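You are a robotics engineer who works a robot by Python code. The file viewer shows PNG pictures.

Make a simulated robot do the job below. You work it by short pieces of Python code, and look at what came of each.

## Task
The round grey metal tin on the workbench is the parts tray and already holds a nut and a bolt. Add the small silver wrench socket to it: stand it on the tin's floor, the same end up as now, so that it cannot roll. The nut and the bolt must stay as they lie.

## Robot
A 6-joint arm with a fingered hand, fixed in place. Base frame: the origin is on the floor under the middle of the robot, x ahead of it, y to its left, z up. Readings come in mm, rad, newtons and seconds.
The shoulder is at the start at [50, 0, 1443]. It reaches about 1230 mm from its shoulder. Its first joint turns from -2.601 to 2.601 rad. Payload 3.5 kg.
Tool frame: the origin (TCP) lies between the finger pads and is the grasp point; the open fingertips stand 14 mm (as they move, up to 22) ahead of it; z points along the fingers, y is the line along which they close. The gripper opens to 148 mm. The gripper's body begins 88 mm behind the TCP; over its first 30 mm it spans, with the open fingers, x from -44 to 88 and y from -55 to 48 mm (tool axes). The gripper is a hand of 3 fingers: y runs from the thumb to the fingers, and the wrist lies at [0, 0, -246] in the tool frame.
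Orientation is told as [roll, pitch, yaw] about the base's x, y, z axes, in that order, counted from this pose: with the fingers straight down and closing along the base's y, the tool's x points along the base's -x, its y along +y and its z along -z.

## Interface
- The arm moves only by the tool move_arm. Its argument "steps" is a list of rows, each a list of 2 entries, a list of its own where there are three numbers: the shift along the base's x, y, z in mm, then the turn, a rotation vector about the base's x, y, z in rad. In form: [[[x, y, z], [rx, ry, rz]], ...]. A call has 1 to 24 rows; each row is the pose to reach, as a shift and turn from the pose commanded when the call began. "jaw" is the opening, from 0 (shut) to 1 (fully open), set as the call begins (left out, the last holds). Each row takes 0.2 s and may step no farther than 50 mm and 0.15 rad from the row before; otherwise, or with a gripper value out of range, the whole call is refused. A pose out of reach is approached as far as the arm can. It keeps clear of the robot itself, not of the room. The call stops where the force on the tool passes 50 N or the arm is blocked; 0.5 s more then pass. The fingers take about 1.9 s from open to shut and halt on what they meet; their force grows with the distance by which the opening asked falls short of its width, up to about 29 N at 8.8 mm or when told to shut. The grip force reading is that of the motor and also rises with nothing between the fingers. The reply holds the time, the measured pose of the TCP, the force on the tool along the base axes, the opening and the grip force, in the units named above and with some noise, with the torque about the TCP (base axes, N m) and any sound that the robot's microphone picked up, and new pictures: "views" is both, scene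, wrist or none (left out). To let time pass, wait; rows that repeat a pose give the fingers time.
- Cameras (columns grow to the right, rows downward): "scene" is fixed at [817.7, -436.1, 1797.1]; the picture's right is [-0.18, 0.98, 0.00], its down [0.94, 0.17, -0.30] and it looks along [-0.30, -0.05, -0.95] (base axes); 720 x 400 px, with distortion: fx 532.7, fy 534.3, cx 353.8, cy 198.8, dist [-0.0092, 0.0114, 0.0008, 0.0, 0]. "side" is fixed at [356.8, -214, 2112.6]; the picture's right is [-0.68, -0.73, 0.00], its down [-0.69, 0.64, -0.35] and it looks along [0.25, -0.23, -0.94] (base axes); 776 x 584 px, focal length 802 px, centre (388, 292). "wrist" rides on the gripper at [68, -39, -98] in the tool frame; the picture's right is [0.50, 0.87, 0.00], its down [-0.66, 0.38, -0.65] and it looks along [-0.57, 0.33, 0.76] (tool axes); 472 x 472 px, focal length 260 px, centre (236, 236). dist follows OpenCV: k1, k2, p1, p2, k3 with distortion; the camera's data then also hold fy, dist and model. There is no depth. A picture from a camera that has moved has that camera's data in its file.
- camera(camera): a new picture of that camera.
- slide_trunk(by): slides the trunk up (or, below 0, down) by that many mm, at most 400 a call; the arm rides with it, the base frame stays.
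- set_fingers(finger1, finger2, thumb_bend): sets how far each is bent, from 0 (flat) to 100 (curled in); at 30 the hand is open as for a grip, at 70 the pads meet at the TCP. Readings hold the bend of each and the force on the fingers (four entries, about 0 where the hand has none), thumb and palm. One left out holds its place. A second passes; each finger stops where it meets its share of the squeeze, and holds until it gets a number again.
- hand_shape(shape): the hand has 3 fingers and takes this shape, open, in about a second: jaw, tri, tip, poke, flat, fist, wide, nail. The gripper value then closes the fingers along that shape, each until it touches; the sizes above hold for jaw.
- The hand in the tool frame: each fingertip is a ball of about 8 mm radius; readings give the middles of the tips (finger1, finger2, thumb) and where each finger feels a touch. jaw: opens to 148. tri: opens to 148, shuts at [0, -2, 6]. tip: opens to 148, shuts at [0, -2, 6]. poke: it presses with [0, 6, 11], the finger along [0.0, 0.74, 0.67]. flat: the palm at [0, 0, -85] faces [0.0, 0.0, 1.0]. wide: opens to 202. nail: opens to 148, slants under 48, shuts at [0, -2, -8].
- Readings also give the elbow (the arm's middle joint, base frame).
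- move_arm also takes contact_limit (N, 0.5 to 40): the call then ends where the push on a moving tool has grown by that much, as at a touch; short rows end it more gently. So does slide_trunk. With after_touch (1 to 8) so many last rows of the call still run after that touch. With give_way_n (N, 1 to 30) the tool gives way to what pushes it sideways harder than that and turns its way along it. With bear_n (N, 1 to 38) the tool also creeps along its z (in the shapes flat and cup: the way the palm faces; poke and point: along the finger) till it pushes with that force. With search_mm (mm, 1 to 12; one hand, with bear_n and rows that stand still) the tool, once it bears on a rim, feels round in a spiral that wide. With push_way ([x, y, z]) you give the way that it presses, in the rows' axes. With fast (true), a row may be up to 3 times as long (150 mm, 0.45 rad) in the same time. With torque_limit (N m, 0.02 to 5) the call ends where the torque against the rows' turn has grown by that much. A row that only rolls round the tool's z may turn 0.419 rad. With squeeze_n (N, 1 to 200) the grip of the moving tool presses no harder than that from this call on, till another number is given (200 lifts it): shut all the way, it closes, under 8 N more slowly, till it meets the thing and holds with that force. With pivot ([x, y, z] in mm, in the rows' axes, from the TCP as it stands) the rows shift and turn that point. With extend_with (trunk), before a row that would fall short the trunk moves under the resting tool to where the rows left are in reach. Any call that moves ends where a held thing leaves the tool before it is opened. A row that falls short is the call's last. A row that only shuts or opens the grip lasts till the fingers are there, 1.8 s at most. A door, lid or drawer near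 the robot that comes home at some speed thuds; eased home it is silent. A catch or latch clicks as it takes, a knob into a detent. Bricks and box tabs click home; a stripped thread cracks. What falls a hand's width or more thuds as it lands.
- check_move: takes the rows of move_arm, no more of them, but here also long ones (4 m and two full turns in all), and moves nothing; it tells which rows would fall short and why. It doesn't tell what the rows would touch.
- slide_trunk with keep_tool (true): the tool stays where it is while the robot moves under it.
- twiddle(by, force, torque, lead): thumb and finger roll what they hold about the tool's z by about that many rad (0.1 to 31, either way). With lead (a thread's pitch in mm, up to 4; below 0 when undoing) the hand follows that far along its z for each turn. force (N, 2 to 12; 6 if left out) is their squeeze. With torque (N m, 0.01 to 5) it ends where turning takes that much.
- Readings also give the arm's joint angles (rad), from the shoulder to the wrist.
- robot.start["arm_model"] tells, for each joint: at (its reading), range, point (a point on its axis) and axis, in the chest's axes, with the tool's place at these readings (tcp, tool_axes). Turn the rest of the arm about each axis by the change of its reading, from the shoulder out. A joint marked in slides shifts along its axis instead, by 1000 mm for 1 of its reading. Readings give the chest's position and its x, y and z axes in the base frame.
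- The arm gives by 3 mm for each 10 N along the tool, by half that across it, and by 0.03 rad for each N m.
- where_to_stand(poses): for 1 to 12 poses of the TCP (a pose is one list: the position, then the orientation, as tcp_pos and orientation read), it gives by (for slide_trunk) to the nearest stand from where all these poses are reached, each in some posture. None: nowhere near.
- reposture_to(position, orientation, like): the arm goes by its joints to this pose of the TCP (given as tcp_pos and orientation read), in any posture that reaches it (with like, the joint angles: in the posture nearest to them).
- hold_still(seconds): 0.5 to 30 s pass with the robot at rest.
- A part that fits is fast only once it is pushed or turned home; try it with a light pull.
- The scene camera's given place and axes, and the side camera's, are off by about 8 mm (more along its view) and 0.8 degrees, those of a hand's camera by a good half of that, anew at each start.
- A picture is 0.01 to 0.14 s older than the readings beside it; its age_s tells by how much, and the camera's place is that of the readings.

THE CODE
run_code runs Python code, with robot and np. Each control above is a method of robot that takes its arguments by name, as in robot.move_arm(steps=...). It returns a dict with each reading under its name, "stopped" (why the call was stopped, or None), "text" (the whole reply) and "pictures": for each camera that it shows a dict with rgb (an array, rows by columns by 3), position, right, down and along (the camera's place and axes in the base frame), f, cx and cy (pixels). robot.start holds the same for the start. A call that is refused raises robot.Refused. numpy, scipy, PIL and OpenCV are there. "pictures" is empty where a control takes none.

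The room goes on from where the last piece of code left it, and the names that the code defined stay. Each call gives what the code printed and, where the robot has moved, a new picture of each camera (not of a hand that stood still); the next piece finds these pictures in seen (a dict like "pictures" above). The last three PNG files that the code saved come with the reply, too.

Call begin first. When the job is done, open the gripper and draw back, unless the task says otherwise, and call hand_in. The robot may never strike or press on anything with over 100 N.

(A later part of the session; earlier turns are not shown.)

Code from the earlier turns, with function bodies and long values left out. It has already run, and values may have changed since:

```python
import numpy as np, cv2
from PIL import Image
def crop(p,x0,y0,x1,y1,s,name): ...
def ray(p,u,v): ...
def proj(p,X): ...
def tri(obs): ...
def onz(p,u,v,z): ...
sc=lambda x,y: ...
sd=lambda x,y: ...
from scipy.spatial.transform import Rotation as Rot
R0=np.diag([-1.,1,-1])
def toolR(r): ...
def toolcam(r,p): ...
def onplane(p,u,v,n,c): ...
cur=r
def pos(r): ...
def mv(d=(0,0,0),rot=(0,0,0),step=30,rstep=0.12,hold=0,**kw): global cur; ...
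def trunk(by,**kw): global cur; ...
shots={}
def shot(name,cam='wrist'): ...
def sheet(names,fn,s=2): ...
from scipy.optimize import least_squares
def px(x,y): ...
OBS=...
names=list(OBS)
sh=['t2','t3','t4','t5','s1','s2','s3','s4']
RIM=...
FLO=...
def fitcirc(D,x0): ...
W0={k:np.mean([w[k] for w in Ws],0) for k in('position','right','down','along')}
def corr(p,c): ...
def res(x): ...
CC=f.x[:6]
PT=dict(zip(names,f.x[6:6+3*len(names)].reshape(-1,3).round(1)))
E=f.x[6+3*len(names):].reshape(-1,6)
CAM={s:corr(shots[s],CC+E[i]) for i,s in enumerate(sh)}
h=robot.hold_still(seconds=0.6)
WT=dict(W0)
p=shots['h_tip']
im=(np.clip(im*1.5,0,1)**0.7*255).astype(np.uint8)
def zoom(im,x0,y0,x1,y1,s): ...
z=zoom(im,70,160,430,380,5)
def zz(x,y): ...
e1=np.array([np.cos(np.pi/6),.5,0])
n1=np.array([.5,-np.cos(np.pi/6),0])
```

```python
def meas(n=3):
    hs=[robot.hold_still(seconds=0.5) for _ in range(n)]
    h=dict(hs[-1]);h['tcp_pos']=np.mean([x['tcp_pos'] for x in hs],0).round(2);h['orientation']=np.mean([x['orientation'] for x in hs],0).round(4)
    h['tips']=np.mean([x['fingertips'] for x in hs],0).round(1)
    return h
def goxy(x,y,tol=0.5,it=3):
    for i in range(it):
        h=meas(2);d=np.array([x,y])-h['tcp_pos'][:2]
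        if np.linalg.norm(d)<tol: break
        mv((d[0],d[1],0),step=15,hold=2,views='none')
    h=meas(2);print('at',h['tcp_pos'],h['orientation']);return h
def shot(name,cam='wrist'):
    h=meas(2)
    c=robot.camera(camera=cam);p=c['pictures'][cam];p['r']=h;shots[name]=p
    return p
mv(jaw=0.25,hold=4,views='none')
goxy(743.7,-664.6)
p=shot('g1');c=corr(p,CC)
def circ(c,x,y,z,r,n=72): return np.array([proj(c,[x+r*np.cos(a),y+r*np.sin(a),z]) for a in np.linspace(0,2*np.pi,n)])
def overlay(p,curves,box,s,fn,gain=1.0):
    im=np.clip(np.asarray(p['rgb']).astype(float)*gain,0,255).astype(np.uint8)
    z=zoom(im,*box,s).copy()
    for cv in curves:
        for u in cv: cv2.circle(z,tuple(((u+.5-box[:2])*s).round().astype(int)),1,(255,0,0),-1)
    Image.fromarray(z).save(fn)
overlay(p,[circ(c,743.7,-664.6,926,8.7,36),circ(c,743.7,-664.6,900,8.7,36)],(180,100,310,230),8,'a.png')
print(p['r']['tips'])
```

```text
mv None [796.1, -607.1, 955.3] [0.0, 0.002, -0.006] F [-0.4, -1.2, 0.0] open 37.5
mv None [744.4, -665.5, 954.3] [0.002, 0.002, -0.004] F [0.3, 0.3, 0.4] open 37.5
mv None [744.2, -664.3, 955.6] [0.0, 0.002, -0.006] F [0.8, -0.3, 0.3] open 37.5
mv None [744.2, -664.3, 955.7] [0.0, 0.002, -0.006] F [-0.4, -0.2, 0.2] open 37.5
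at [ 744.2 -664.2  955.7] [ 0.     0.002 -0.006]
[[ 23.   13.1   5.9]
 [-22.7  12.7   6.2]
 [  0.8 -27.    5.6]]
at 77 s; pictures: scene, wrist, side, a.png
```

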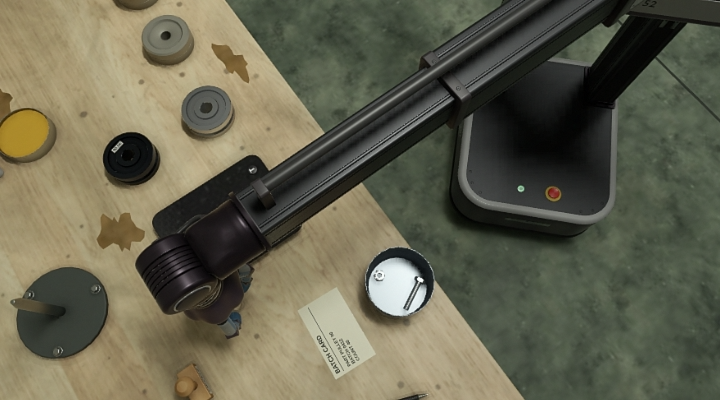

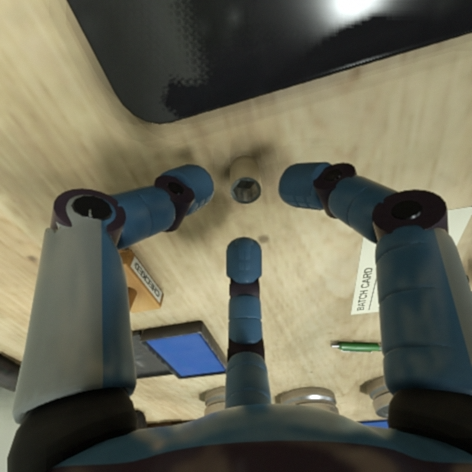

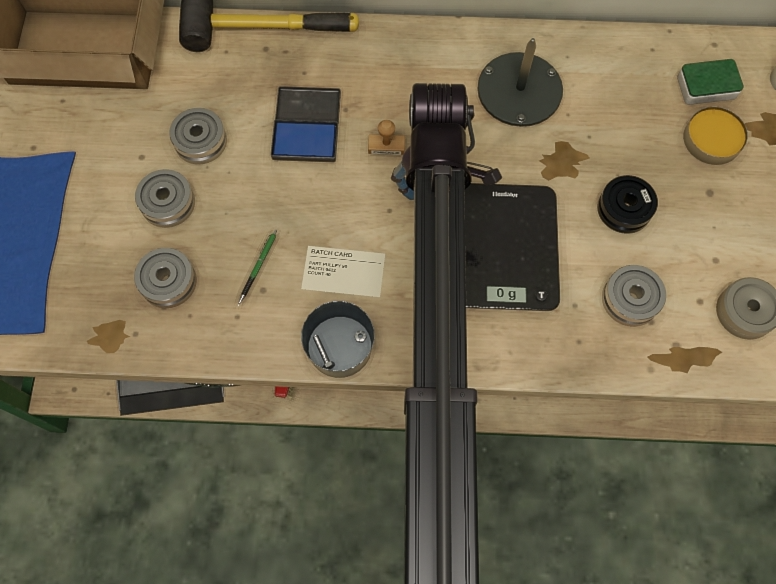

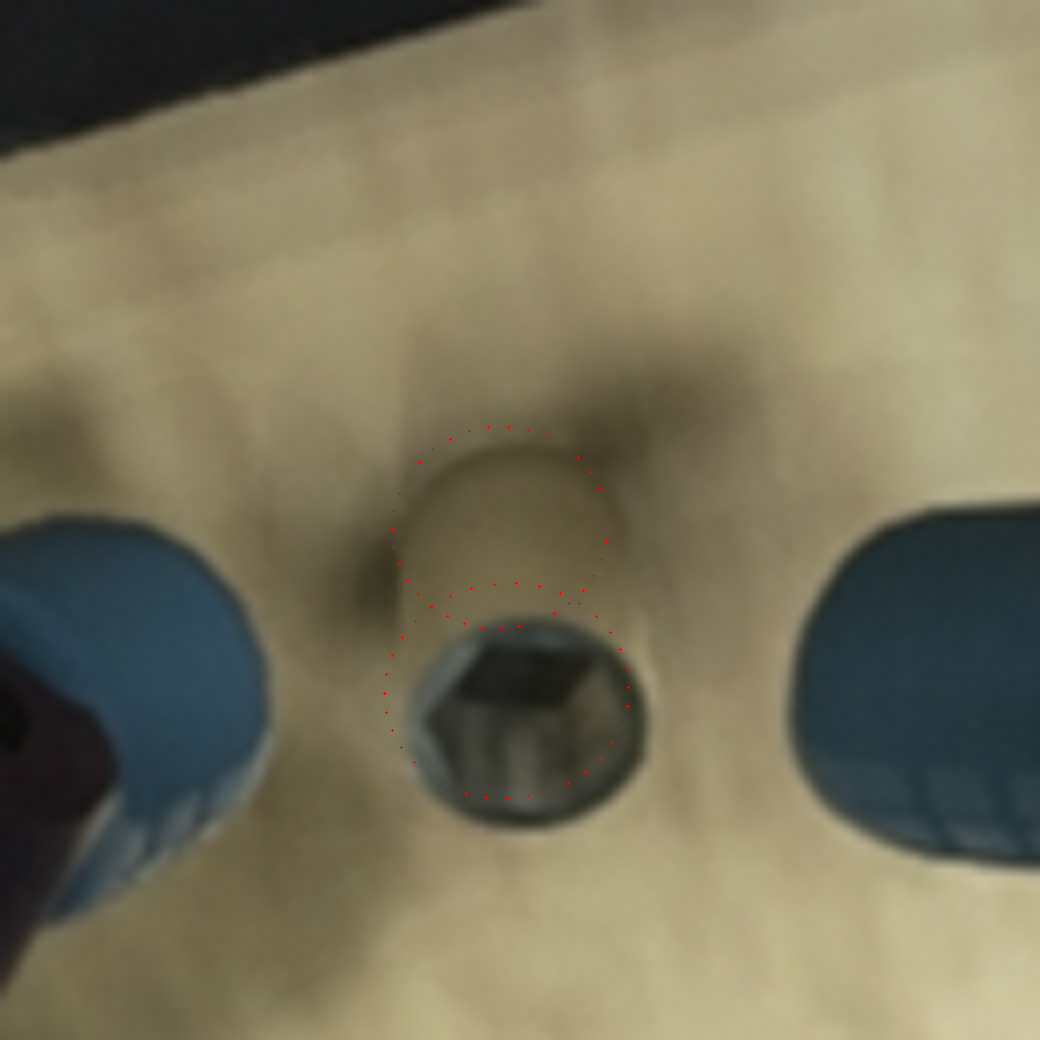

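```python
sheet(['touch','g1'],'a.png');sheet(['t1'],'b.png')
```

```text
at 77 s; pictures: a.png, b.png
```

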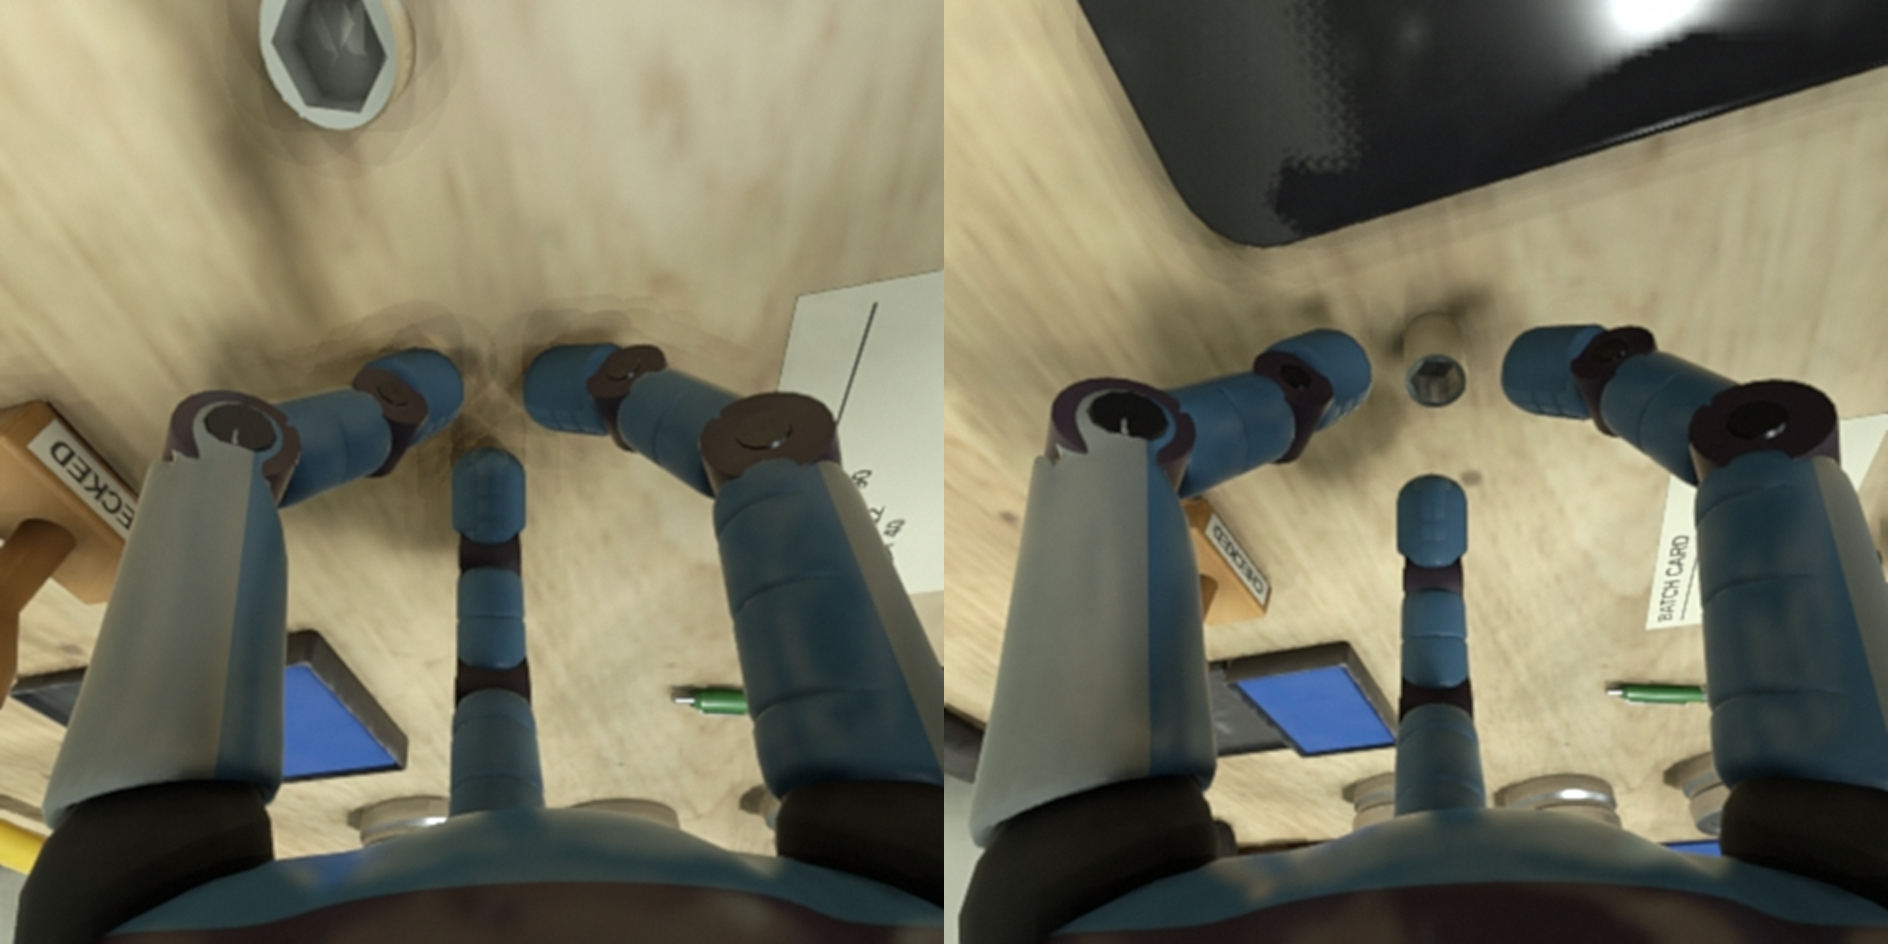

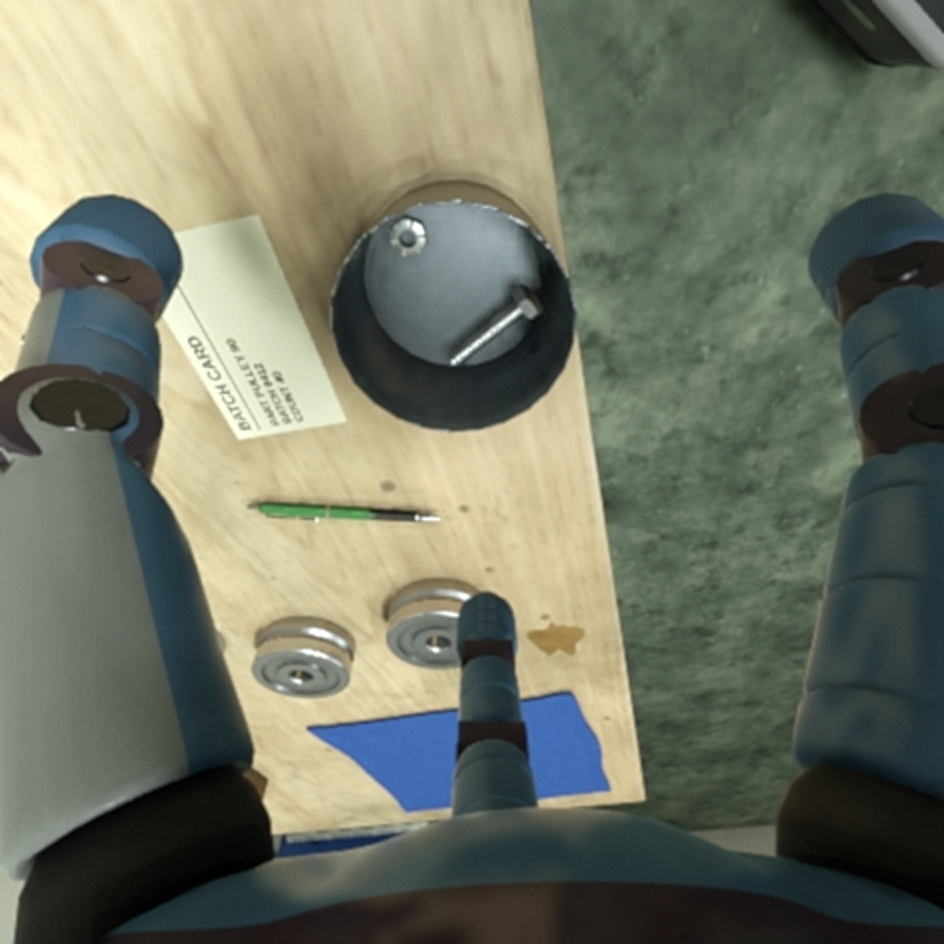

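```python
OBS['sock'].update(touch=(329.5,48),g1=(1435.5,380.5));OBS['A']['touch']=(798,296);OBS['k1']['g1']=(1470,479);OBS['C'].update(g1=(1646,629),t1=(238,439))
OBS['B']['t1']=(258,215);OBS['D']['t1']=(346,421);OBS['nut']['t1']=(408,237);OBS['k2']['t1']=(388,486);OBS['btip']['t1']=(453,361);OBS['bhead']['t1']=(526,302)
def bundle():
    global CC,PT,CAM,E,sh,names
    names=list(OBS);sh=sorted({s for n in OBS for s in OBS[n]})
    X0=np.array([tri([(corr(shots[s],CC),*px(*uv)) for s,uv in OBS[n].items()])[0] for n in names])
    def res(x):
        c=x[:6];X=x[6:6+3*len(names)].reshape(-1,3);E=x[6+3*len(names):].reshape(-1,6)
        cams={s:corr(shots[s],c+E[i]) for i,s in enumerate(sh)}
        out=[c[:3]/4,c[3:]/0.008,(E[:,:3]/0.4).ravel(),(E[:,3:]/0.0012).ravel()]
        for n,Xi in zip(names,X):
            if n in('A','B','C','D','k1','k2'): out.append([(Xi[2]-900.2)/0.7])
            for s,uv in OBS[n].items(): out.append((proj(cams[s],Xi)-px(*uv))/(1.5 if n in('btip','bhead','k3') else 0.5))
        return np.concatenate(out)
    f=least_squares(res,np.r_[CC,X0.ravel(),np.zeros(6*len(sh))],x_scale='jac')
    CC=f.x[:6];PT=dict(zip(names,f.x[6:6+3*len(names)].reshape(-1,3).round(1)))
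    E=f.x[6+3*len(names):].reshape(-1,6)
    print(CC.round(4),np.sqrt(np.mean(f.fun**2)));print(PT)
    print(np.sqrt(np.diag(np.linalg.inv(f.jac.T@f.jac)))[:9].round(4))
    for s,e in zip(sh,E): print(s,e[:3].round(2),(e[3:]*1000).round(1))
    CAM={s:corr(shots[s],CC+E[i]) for i,s in enumerate(sh)}
    print('rim',fitcirc(RIM,[672,-395,955,55]));print('floor',fitcirc(FLO,[672,-395,905,52]))
bundle()
```

```text
[-3.5288e+00 -3.5231e+00 -1.8984e+00 -5.0000e-03 -3.0000e-03  2.0000e-03] 0.5219265424363602
{'sock': array([ 743.9, -663.9,  925.9]), 'k1': array([ 788.8, -619.4,  899.8]), 'A': array([ 736.6, -561.2,  900. ]), 'B': array([ 687.2, -503.9,  899.9]), 'C': array([ 832.5, -478.8,  900.7]), 'D': array([ 782.6, -421.2,  900.7]), 'nut': array([ 657. , -435.7,  909.1]), 'k2': array([ 822.5, -374.7,  900. ]), 'k3': array([ 725.1, -378.4,  896.1]), 'btip': array([ 704.8, -384.1,  909.6]), 'bhead': array([ 654.4, -367.9,  914.2])}
[0.4116 0.4494 0.5702 0.0019 0.0018 0.0016 0.2615 0.2701 0.5511]
g1 [ 0.3  -0.57  0.45] [1.  0.8 0.3]
s1 [-0.43  0.15 -0.07] [-0.3 -0.7 -0. ]
s2 [ 0.44 -0.23 -0.12] [0.4 0.8 0.4]
s3 [0.12 0.26 0.07] [-0.5  0.2 -0.1]
s4 [-0.33  0.35  0.2 ] [ 0.1 -0.4  0.2]
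t1 [-0.19  0.25 -0.11] [-0.6 -0.6 -0.5]
t2 [ 0.03  0.17 -0.1 ] [-0.1  0.2 -0.3]
t3 [-0.23 -0.09 -0.29] [-0.4 -0.7  0.4]
t4 [-0.17  0.03  0.08] [ 0.1 -0.3  0.3]
t5 [ 0.15  0.11 -0.  ] [-0.2  0.3 -0.1]
touch [ 0.27 -0.48 -0.11] [ 0.4  0.3 -0.5]
rim (array([ 668.5, -402.3,  959. ,   54.9]), np.float64(0.61))
floor (array([ 669.6, -402.7,  900. ,   48.9]), np.float64(0.99))
at 77 s; pictures: none, as the robot has not moved
```

```python
def rad(h): 
    t=np.array(h.get('tips',h['fingertips']));return np.hypot(t[:,0],t[:,1]).round(1),t[:,2]
for b in (66,65,64.5,64,63,62):
    r=robot.set_fingers(finger1=b,finger2=b,thumb_bend=b);h=meas(2)
    print(b,r['bend'],h['opening'],rad(h))
mv(jaw=0.22,hold=4,views='none');h=meas(2);print(h['opening'],rad(h),h['shape'],h['tcp_pos'])
```

```text
66 [66.0, 66.0, 66.0] 12.4 (array([15.9, 15.9, 16. ]), array([5.7, 6.1, 6.9]))
65 [65.0, 65.0, 65.0] 14.4 (array([18.2, 17.1, 16.5]), array([5.9, 6. , 6. ]))
64.5 [64.0, 64.0, 64.0] 18.0 (array([19.2, 19.1, 18.9]), array([6.2, 5.8, 6.2]))
64 [64.0, 64.0, 64.0] 18.0 (array([19.2, 19.1, 18.9]), array([6.2, 5.8, 6.2]))
63 [63.0, 63.0, 63.0] 21.6 (array([21.8, 20.7, 19.7]), array([6.3, 5.7, 6.7]))
62 [62.0, 62.0, 62.0] 24.0 (array([22.3, 22.9, 22.7]), array([5.9, 5.6, 6.4]))
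mv None [744.2, -664.2, 955.7] [0.0, 0.002, -0.006] F [1.3, 0.4, 0.1] open 31.2
31.2 (array([24. , 24.6, 23.7]), array([5.7, 6.1, 6.4])) tip [ 744.2 -664.2  955.7]
at 91 s; pictures: scene, wrist, side
```

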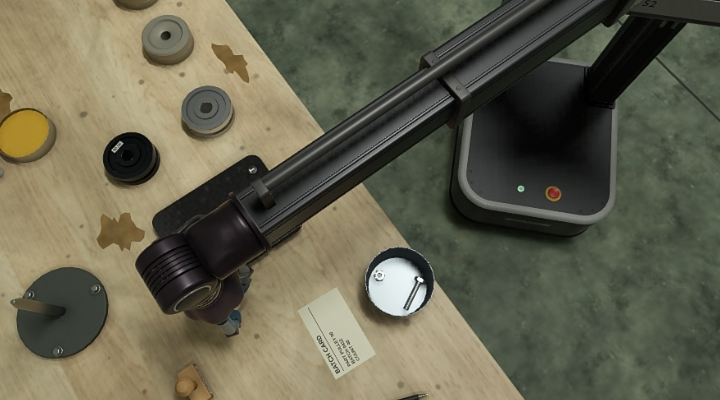

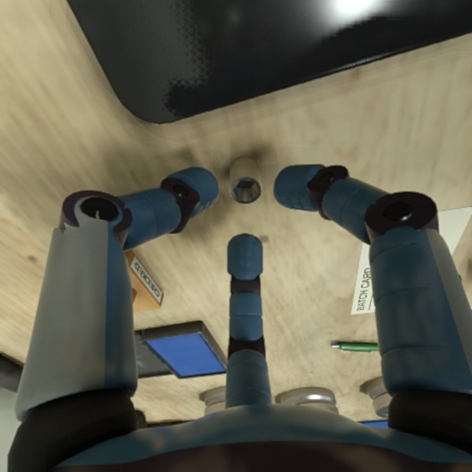

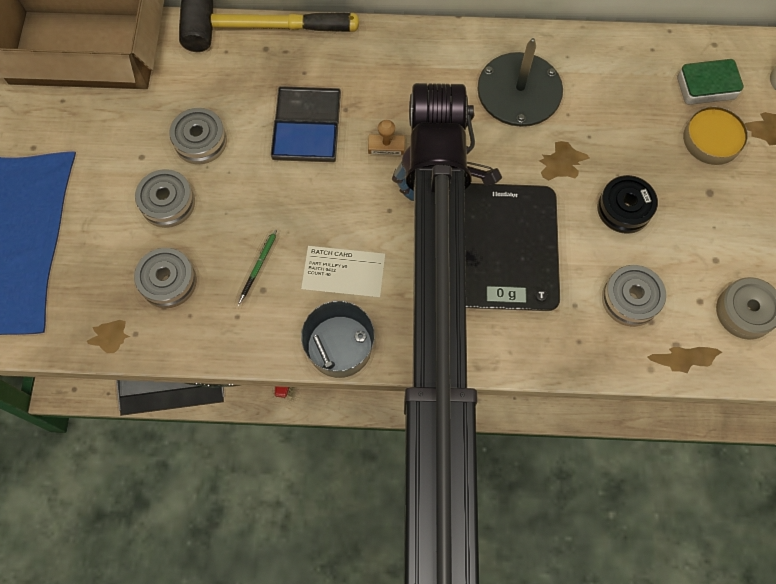

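```python
trunk(-20,contact_limit=2);h=meas(2);print(h['tcp_pos'])
trunk(929.7-h['tcp_pos'][2],contact_limit=2);h=meas(3);print(h['tcp_pos'],h['finger forces'])
p=shot('g2');c=corr(p,CC)
overlay(p,[circ(c,743.9,-663.9,925.9,8.6,36),circ(c,743.9,-663.9,900,8.6,36)],(180,130,310,260),8,'a.png',1.4)
```

```text
trunk None [743.1, -665.1, 935.3] [0.0, 0.002, -0.006] F [0.0, 0.5, 0.0]
[ 743.1 -665.1  935.4]
trunk None [742.3, -664.6, 929.3] [0.0, 0.002, -0.006] F [0.7, -0.4, -0.1]
[ 742.3 -664.5  929.4] [0.0, 0.1, 0.0, 0.0, 0.0, 0.0]
at 97 s; pictures: scene, wrist, side, a.png
```

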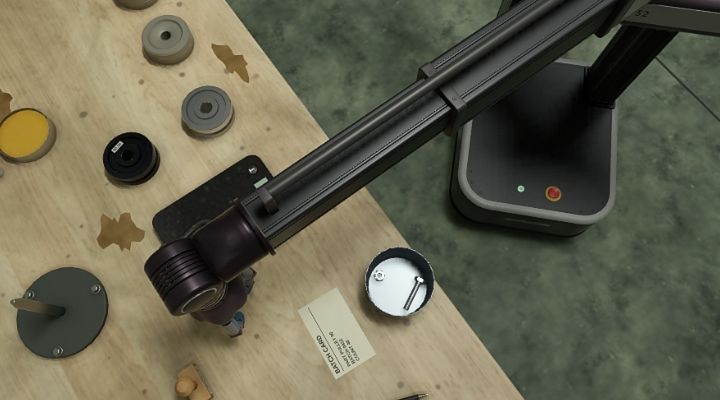

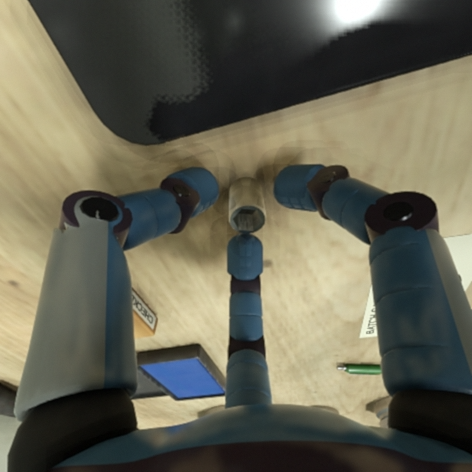

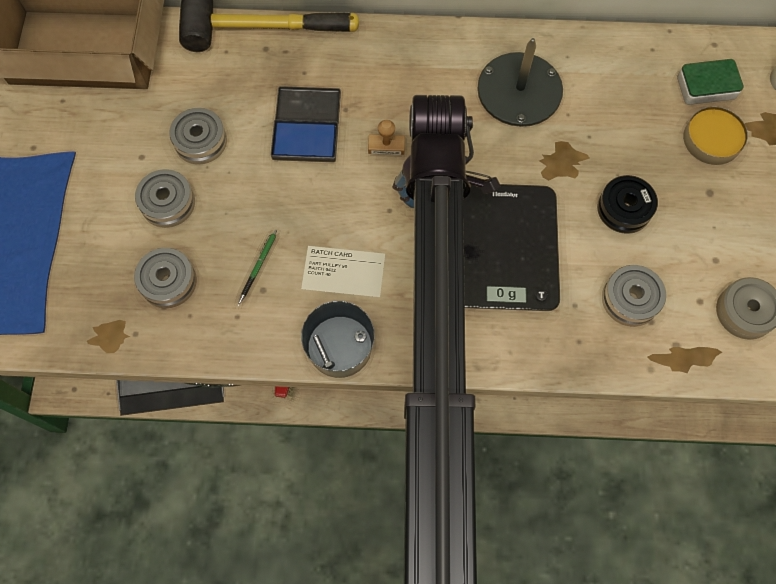

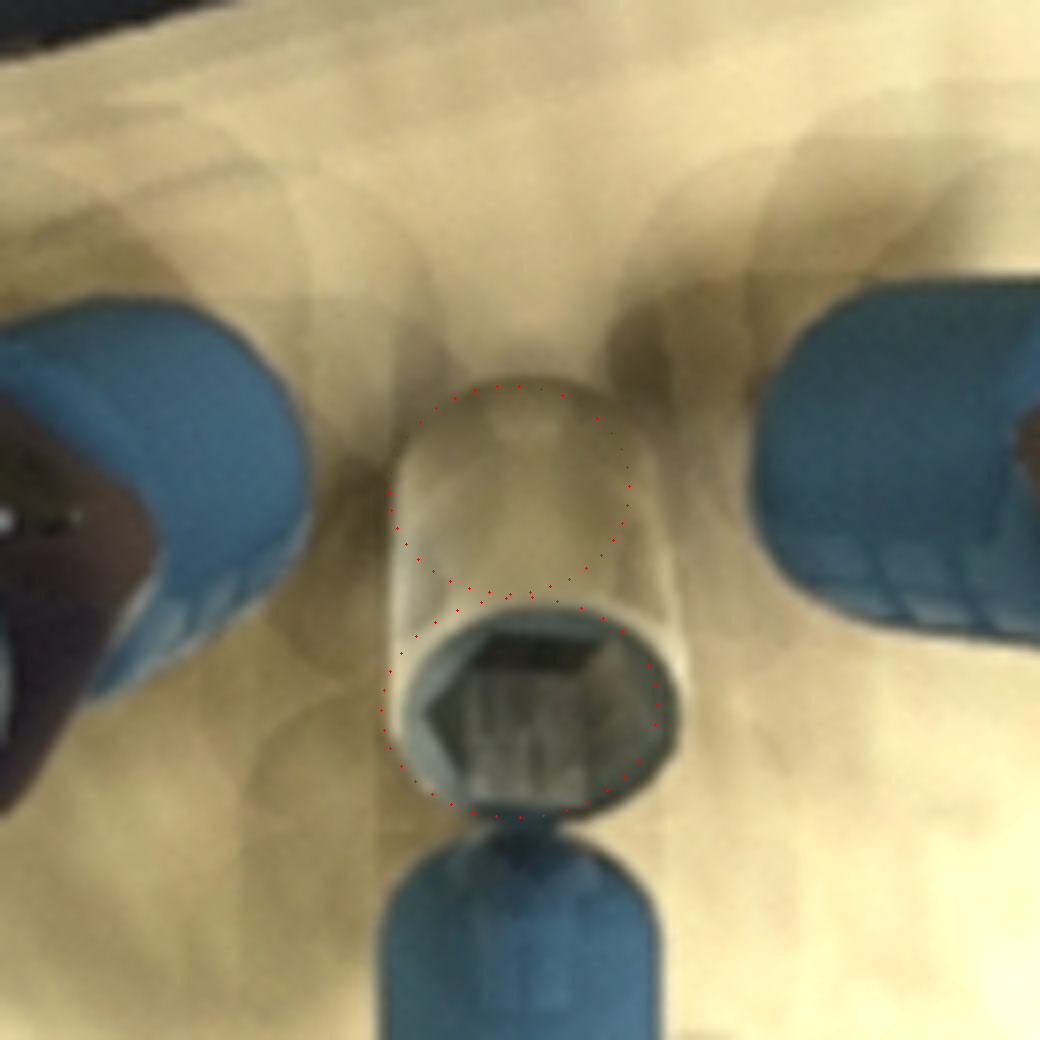

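```python
def mkWT():
    WT=dict(W0);WT['position']=W0['position']+CC[:3]
    for k in('right','down','along'): WT[k]=Rot.from_rotvec(CC[3:]).as_matrix()@W0[k]
    return WT
WT=mkWT()
X=onz(WT,180+543/8-.5,130+714/8-.5,929.4-925.9);print(X)
print([proj(WT,[24*np.cos(a),24*np.sin(a),6]).round(1) for a in np.radians([30,150,-90])])
d=R0@X;print(d)
mv((d[0],d[1],0),hold=2,views='none')
p=shot('g3')
overlay(p,[circ(WT,0,0,3.5,8.6,36),circ(WT,0,0,29.4,9.3,36)],(180,130,310,260),8,'a.png',1.4)
```

```text
[-0.99951649  1.98057863  3.5       ]
[array([289.4, 192. ]), array([244. , 247.4]), array([201.3, 192.3])]
[ 0.99951649  1.98057863 -3.5       ]
mv None [744.9, -661.6, 928.9] [0.0, 0.002, -0.006] F [0.3, 0.4, 0.0] open 31.2
at 99 s; pictures: scene, wrist, side, a.png
```

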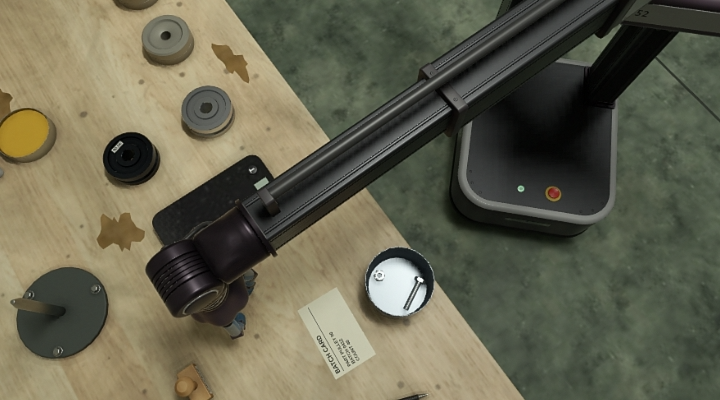

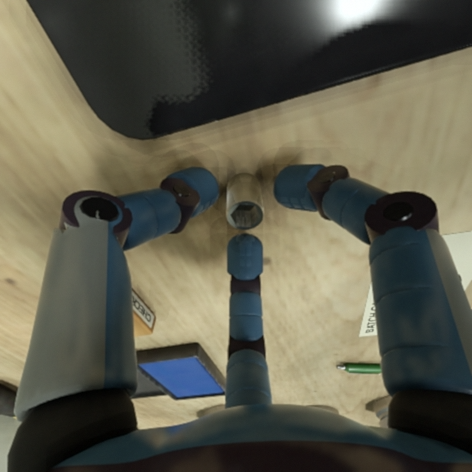

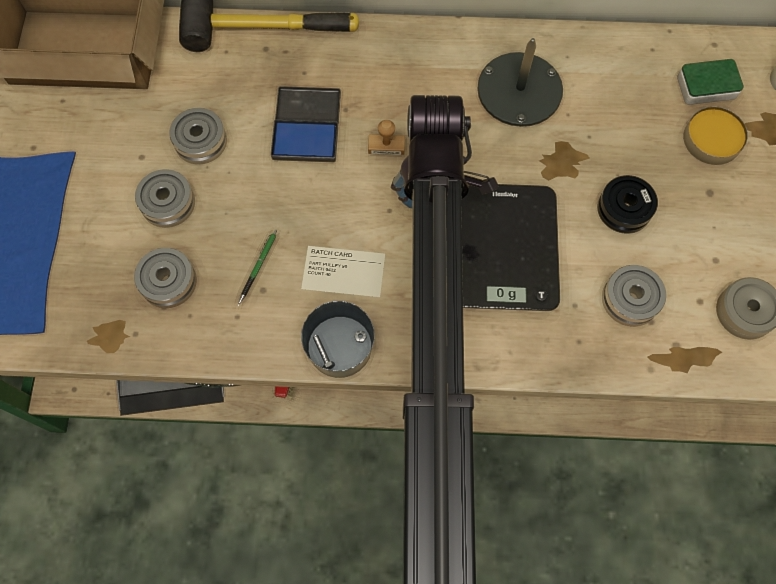

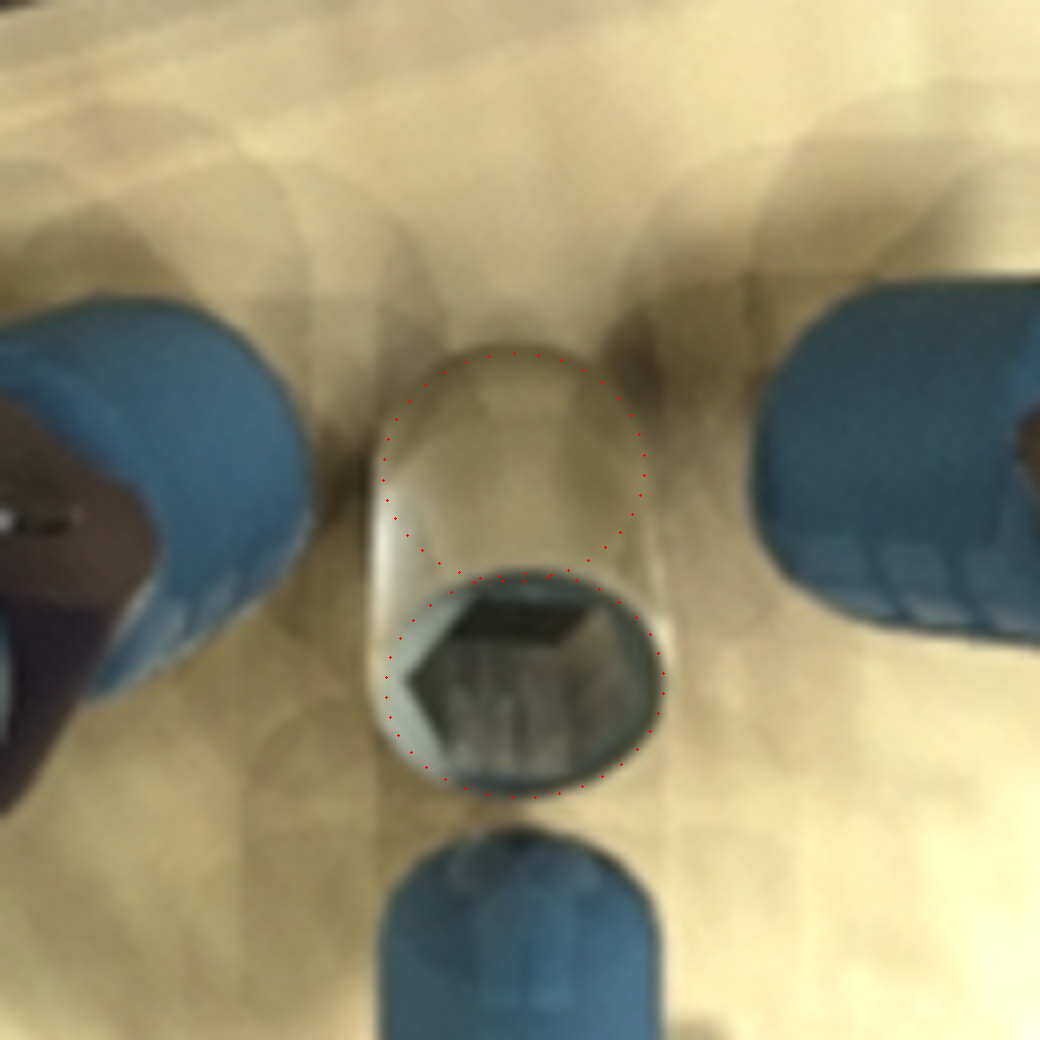

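```python
mv(jaw=0,squeeze_n=5,hold=6,views='none')
print(robot.hold_still(seconds=1)['text'])
p=shot('g4')
overlay(p,[circ(WT,0,0,3.5,8.6,36),circ(WT,0,0,29.4,9.3,36)],(180,130,310,260),8,'a.png',1.4)
```

```text
mv None [745.0, -661.6, 928.9] [0.0, 0.002, -0.006] F [-0.2, -0.6, 0.5] open 14.1
time: 102.2
tcp_pos: [745.0, -661.6, 928.9]
orientation: [0.0, 0.002, -0.006]
force: [-0.1, 0.2, -0.2]
mean force: [0.28, -0.25, 0.46]
wrist_torque: [-0.02, 0.02, 0.01]
opening: 14.1
grasp_force: 5.0
shape: tip
bend: [67.0, 67.0, 66.0]
finger forces: [4.5, 4.1, 0.0, 0.1, 4.4, 0.0]
fingertips: [[12.4, 7.5, 5.8], [-12.3, 6.9, 4.3], [-0.1, -15.2, 6.0]]
touch: [[6.1, 4.4, 6.1], [-6.3, 5.0, 6.5], [0.2, -9.9, 4.8]]
joint angles: [0.761, 0.0, 0.26, 0.26, 0.0, -1.573, -2.328]
elbow: [672.9, -595.4, 1173.6]
trunk travel left (down, up): [-690.0, 280.0]
chest position: [0.1, -0.3, 1174.0]
chest axes: [[1.0, 0.0, 0.0], [0.0, 1.0, 0.0001], [0.0, -0.0001, 1.0]]
at 103 s; pictures: scene, wrist, side, a.png
```

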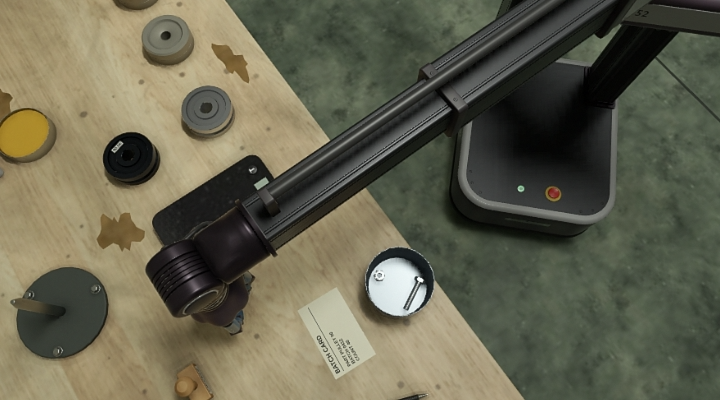

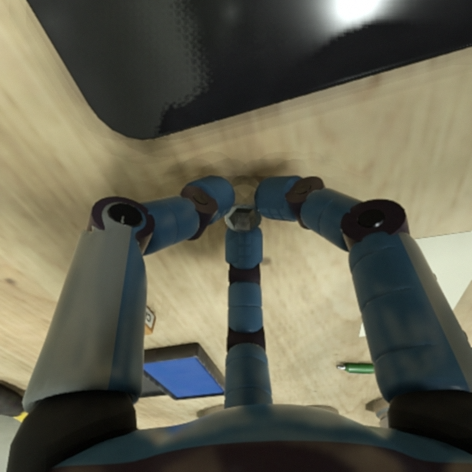

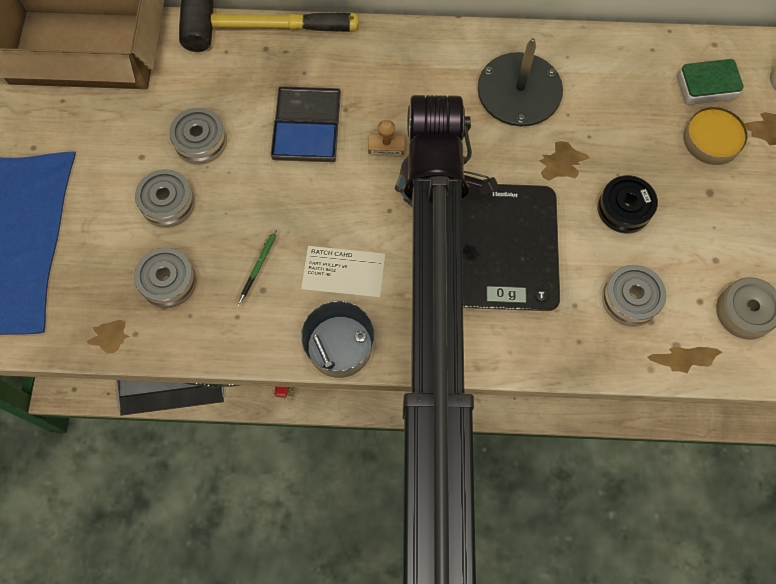

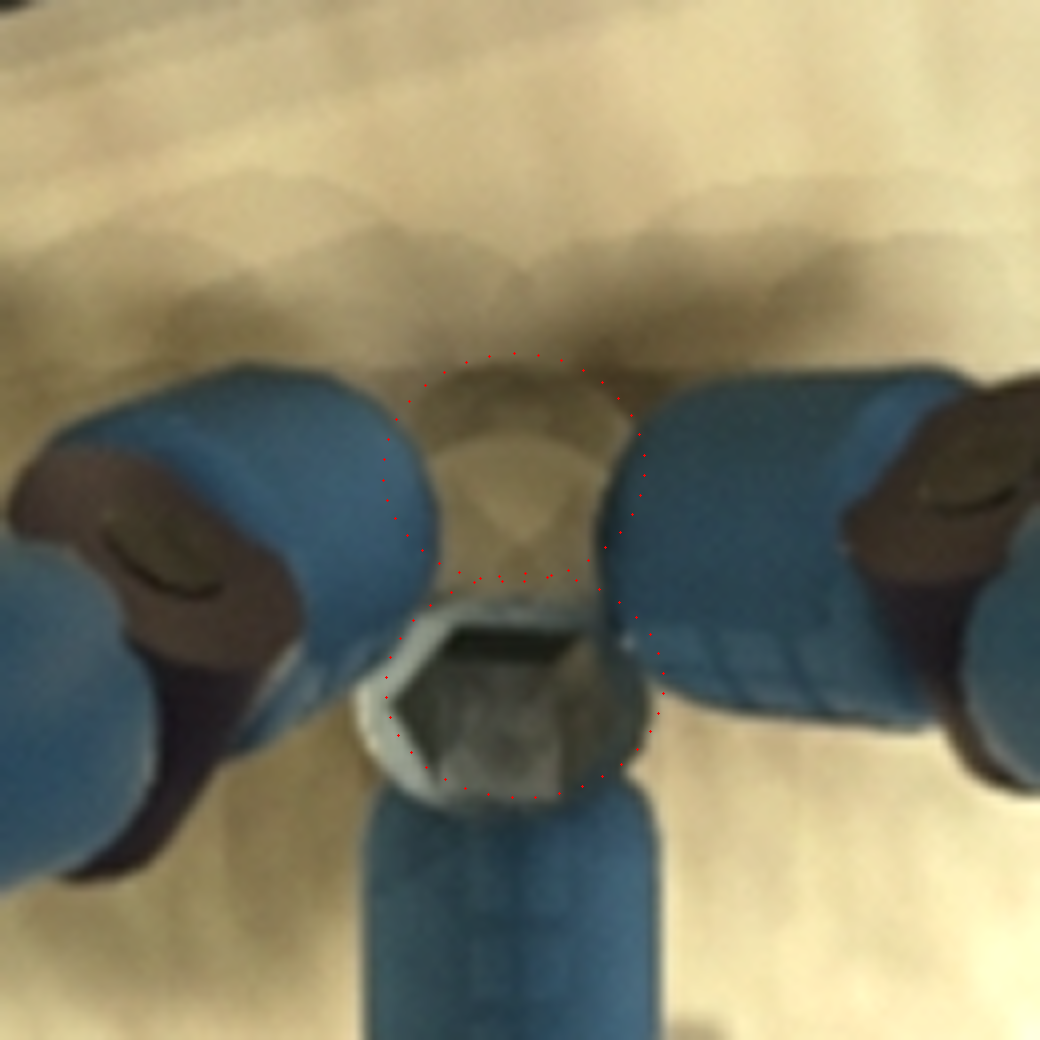

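```python
trunk(6)
p=shot('g5');print(p['r']['text'])
robot.hold_still(seconds=3)
p2=shot('g6');print(p2['r']['finger forces'],p2['r']['touch'])
ims=[zoom(np.clip(np.asarray(shots[n]['rgb'])*1.5,0,255).astype(np.uint8),210,160,280,250,8) for n in('g4','g5','g6')]
Image.fromarray(np.hstack(ims)).save('a.png')
```

```text
trunk None [744.1, -663.6, 934.5] [0.0, 0.002, -0.006] F [0.8, -0.4, -0.4]
time: 105.2
tcp_pos: [744.1, -663.6, 934.5]
orientation: [0.0, 0.002, -0.006]
force: [-0.1, 0.2, -0.2]
mean force: [0.39, 0.38, 0.04]
wrist_torque: [0.02, -0.02, -0.02]
opening: 14.1
grasp_force: 5.3
shape: tip
bend: [67.0, 67.0, 66.0]
finger forces: [4.3, 3.9, 0.0, 0.0, 4.7, 0.0]
fingertips: [[12.4, 7.5, 5.8], [-11.8, 8.2, 5.9], [0.2, -15.2, 5.4]]
touch: [[7.6, 4.1, 6.4], [-7.0, 5.2, 6.3], [-0.1, -8.6, 5.3]]
joint angles: [0.761, 0.0, 0.26, 0.26, 0.0, -1.573, -2.328]
elbow: [672.6, -594.9, 1183.1]
trunk travel left (down, up): [-696.0, 274.0]
chest position: [-1.4, 0.2, 1179.9]
chest axes: [[1.0, 0.0, 0.0], [0.0, 1.0, 0.0001], [0.0, -0.0001, 1.0]]
[4.4, 3.8, 0.0, 0.0, 4.4, 0.1] [[6.6, 2.5, 6.0], [-7.4, 4.8, 6.0], [-0.1, -9.0, 6.3]]
at 109 s; pictures: scene, wrist, side, a.png
```

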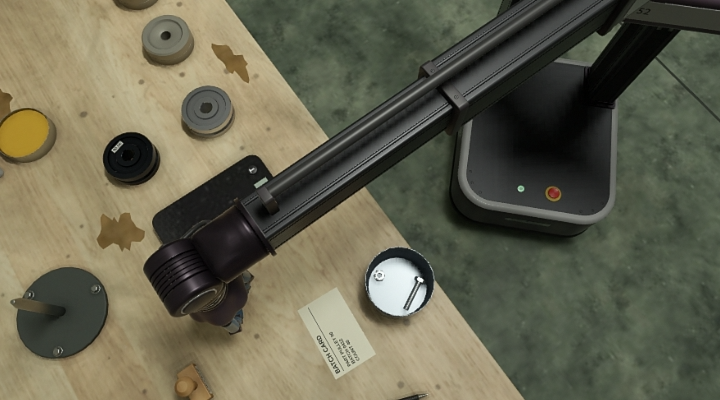

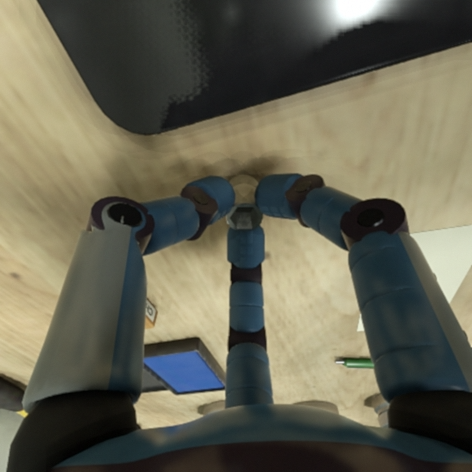

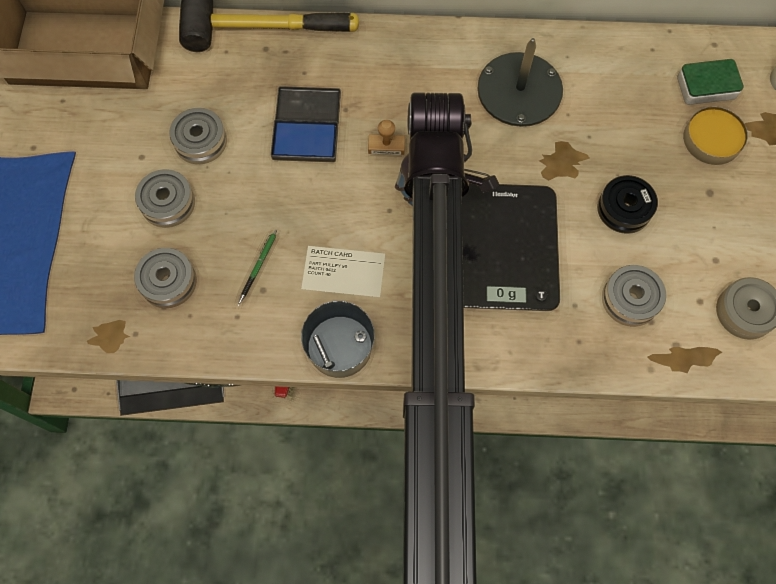

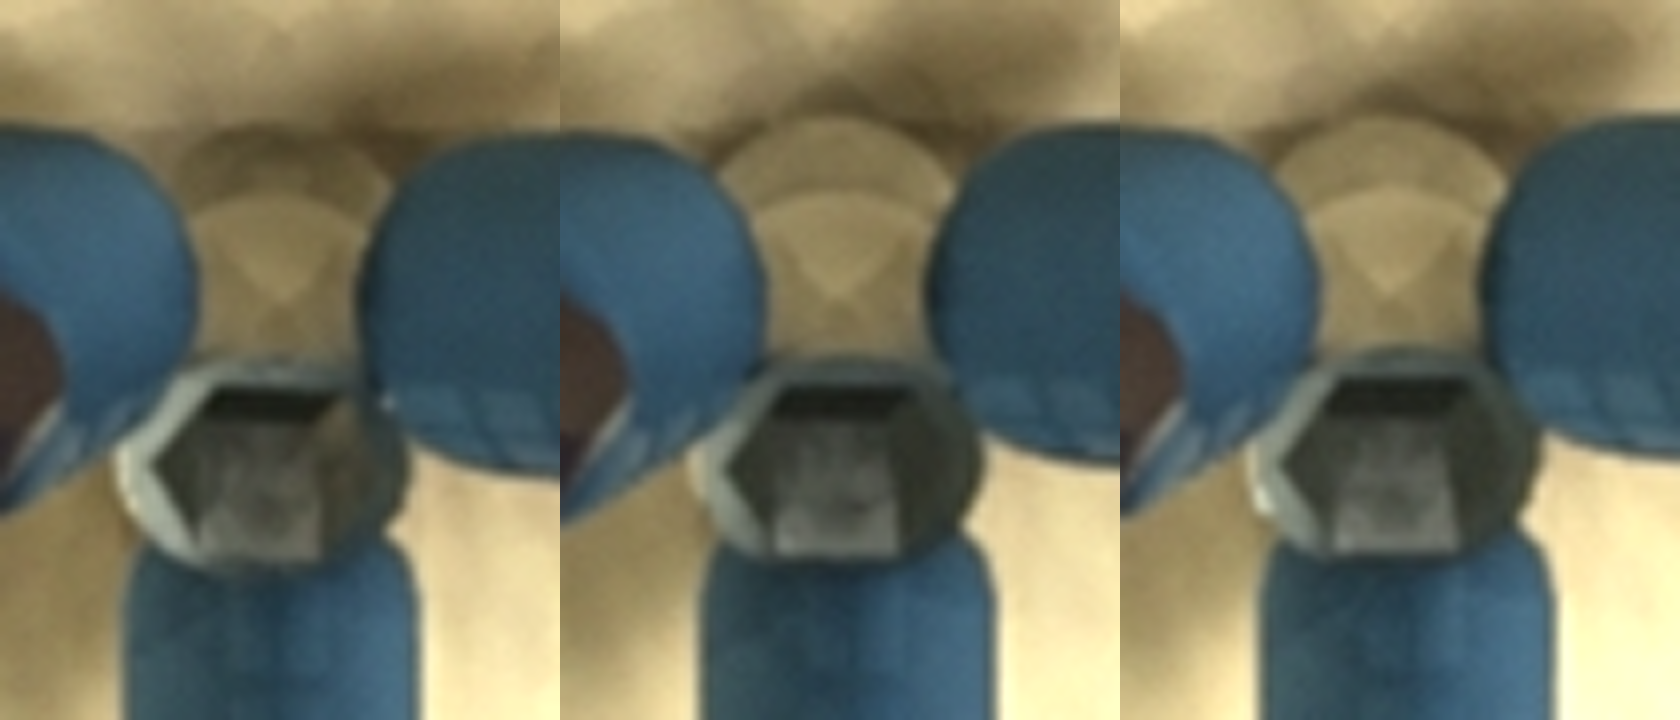

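```python
robot.hold_still(seconds=8);p=shot('g7');print(p['r']['finger forces'],p['r']['tips'],p['r']['touch'])
robot.hold_still(seconds=12);p=shot('g8');print(p['r']['finger forces'],p['r']['tips'],p['r']['touch'])
ims=[zoom(np.clip(np.asarray(shots[n]['rgb'])*1.5,0,255).astype(np.uint8),210,160,280,250,8) for n in('g6','g7','g8')]
Image.fromarray(np.hstack(ims)).save('a.png')
```

```text
[3.1, 3.4, 0.0, 0.1, 3.6, 0.0] [[ 13.3   6.9   5.9]
 [-12.    7.3   6. ]
 [  0.  -14.9   5.2]] [[6.7, 4.5, 5.4], [-6.8, 4.8, 6.0], [-0.9, -9.4, 6.9]]
[4.0, 3.7, 0.1, 0.0, 4.2, 0.0] [[ 12.1   7.2   6.4]
 [-14.    7.7   4.9]
 [  0.3 -15.1   5. ]] [[6.9, 4.2, 5.8], [-7.1, 4.1, 5.5], [0.0, -9.0, 5.2]]
at 131 s; pictures: scene, wrist, side, a.png
```

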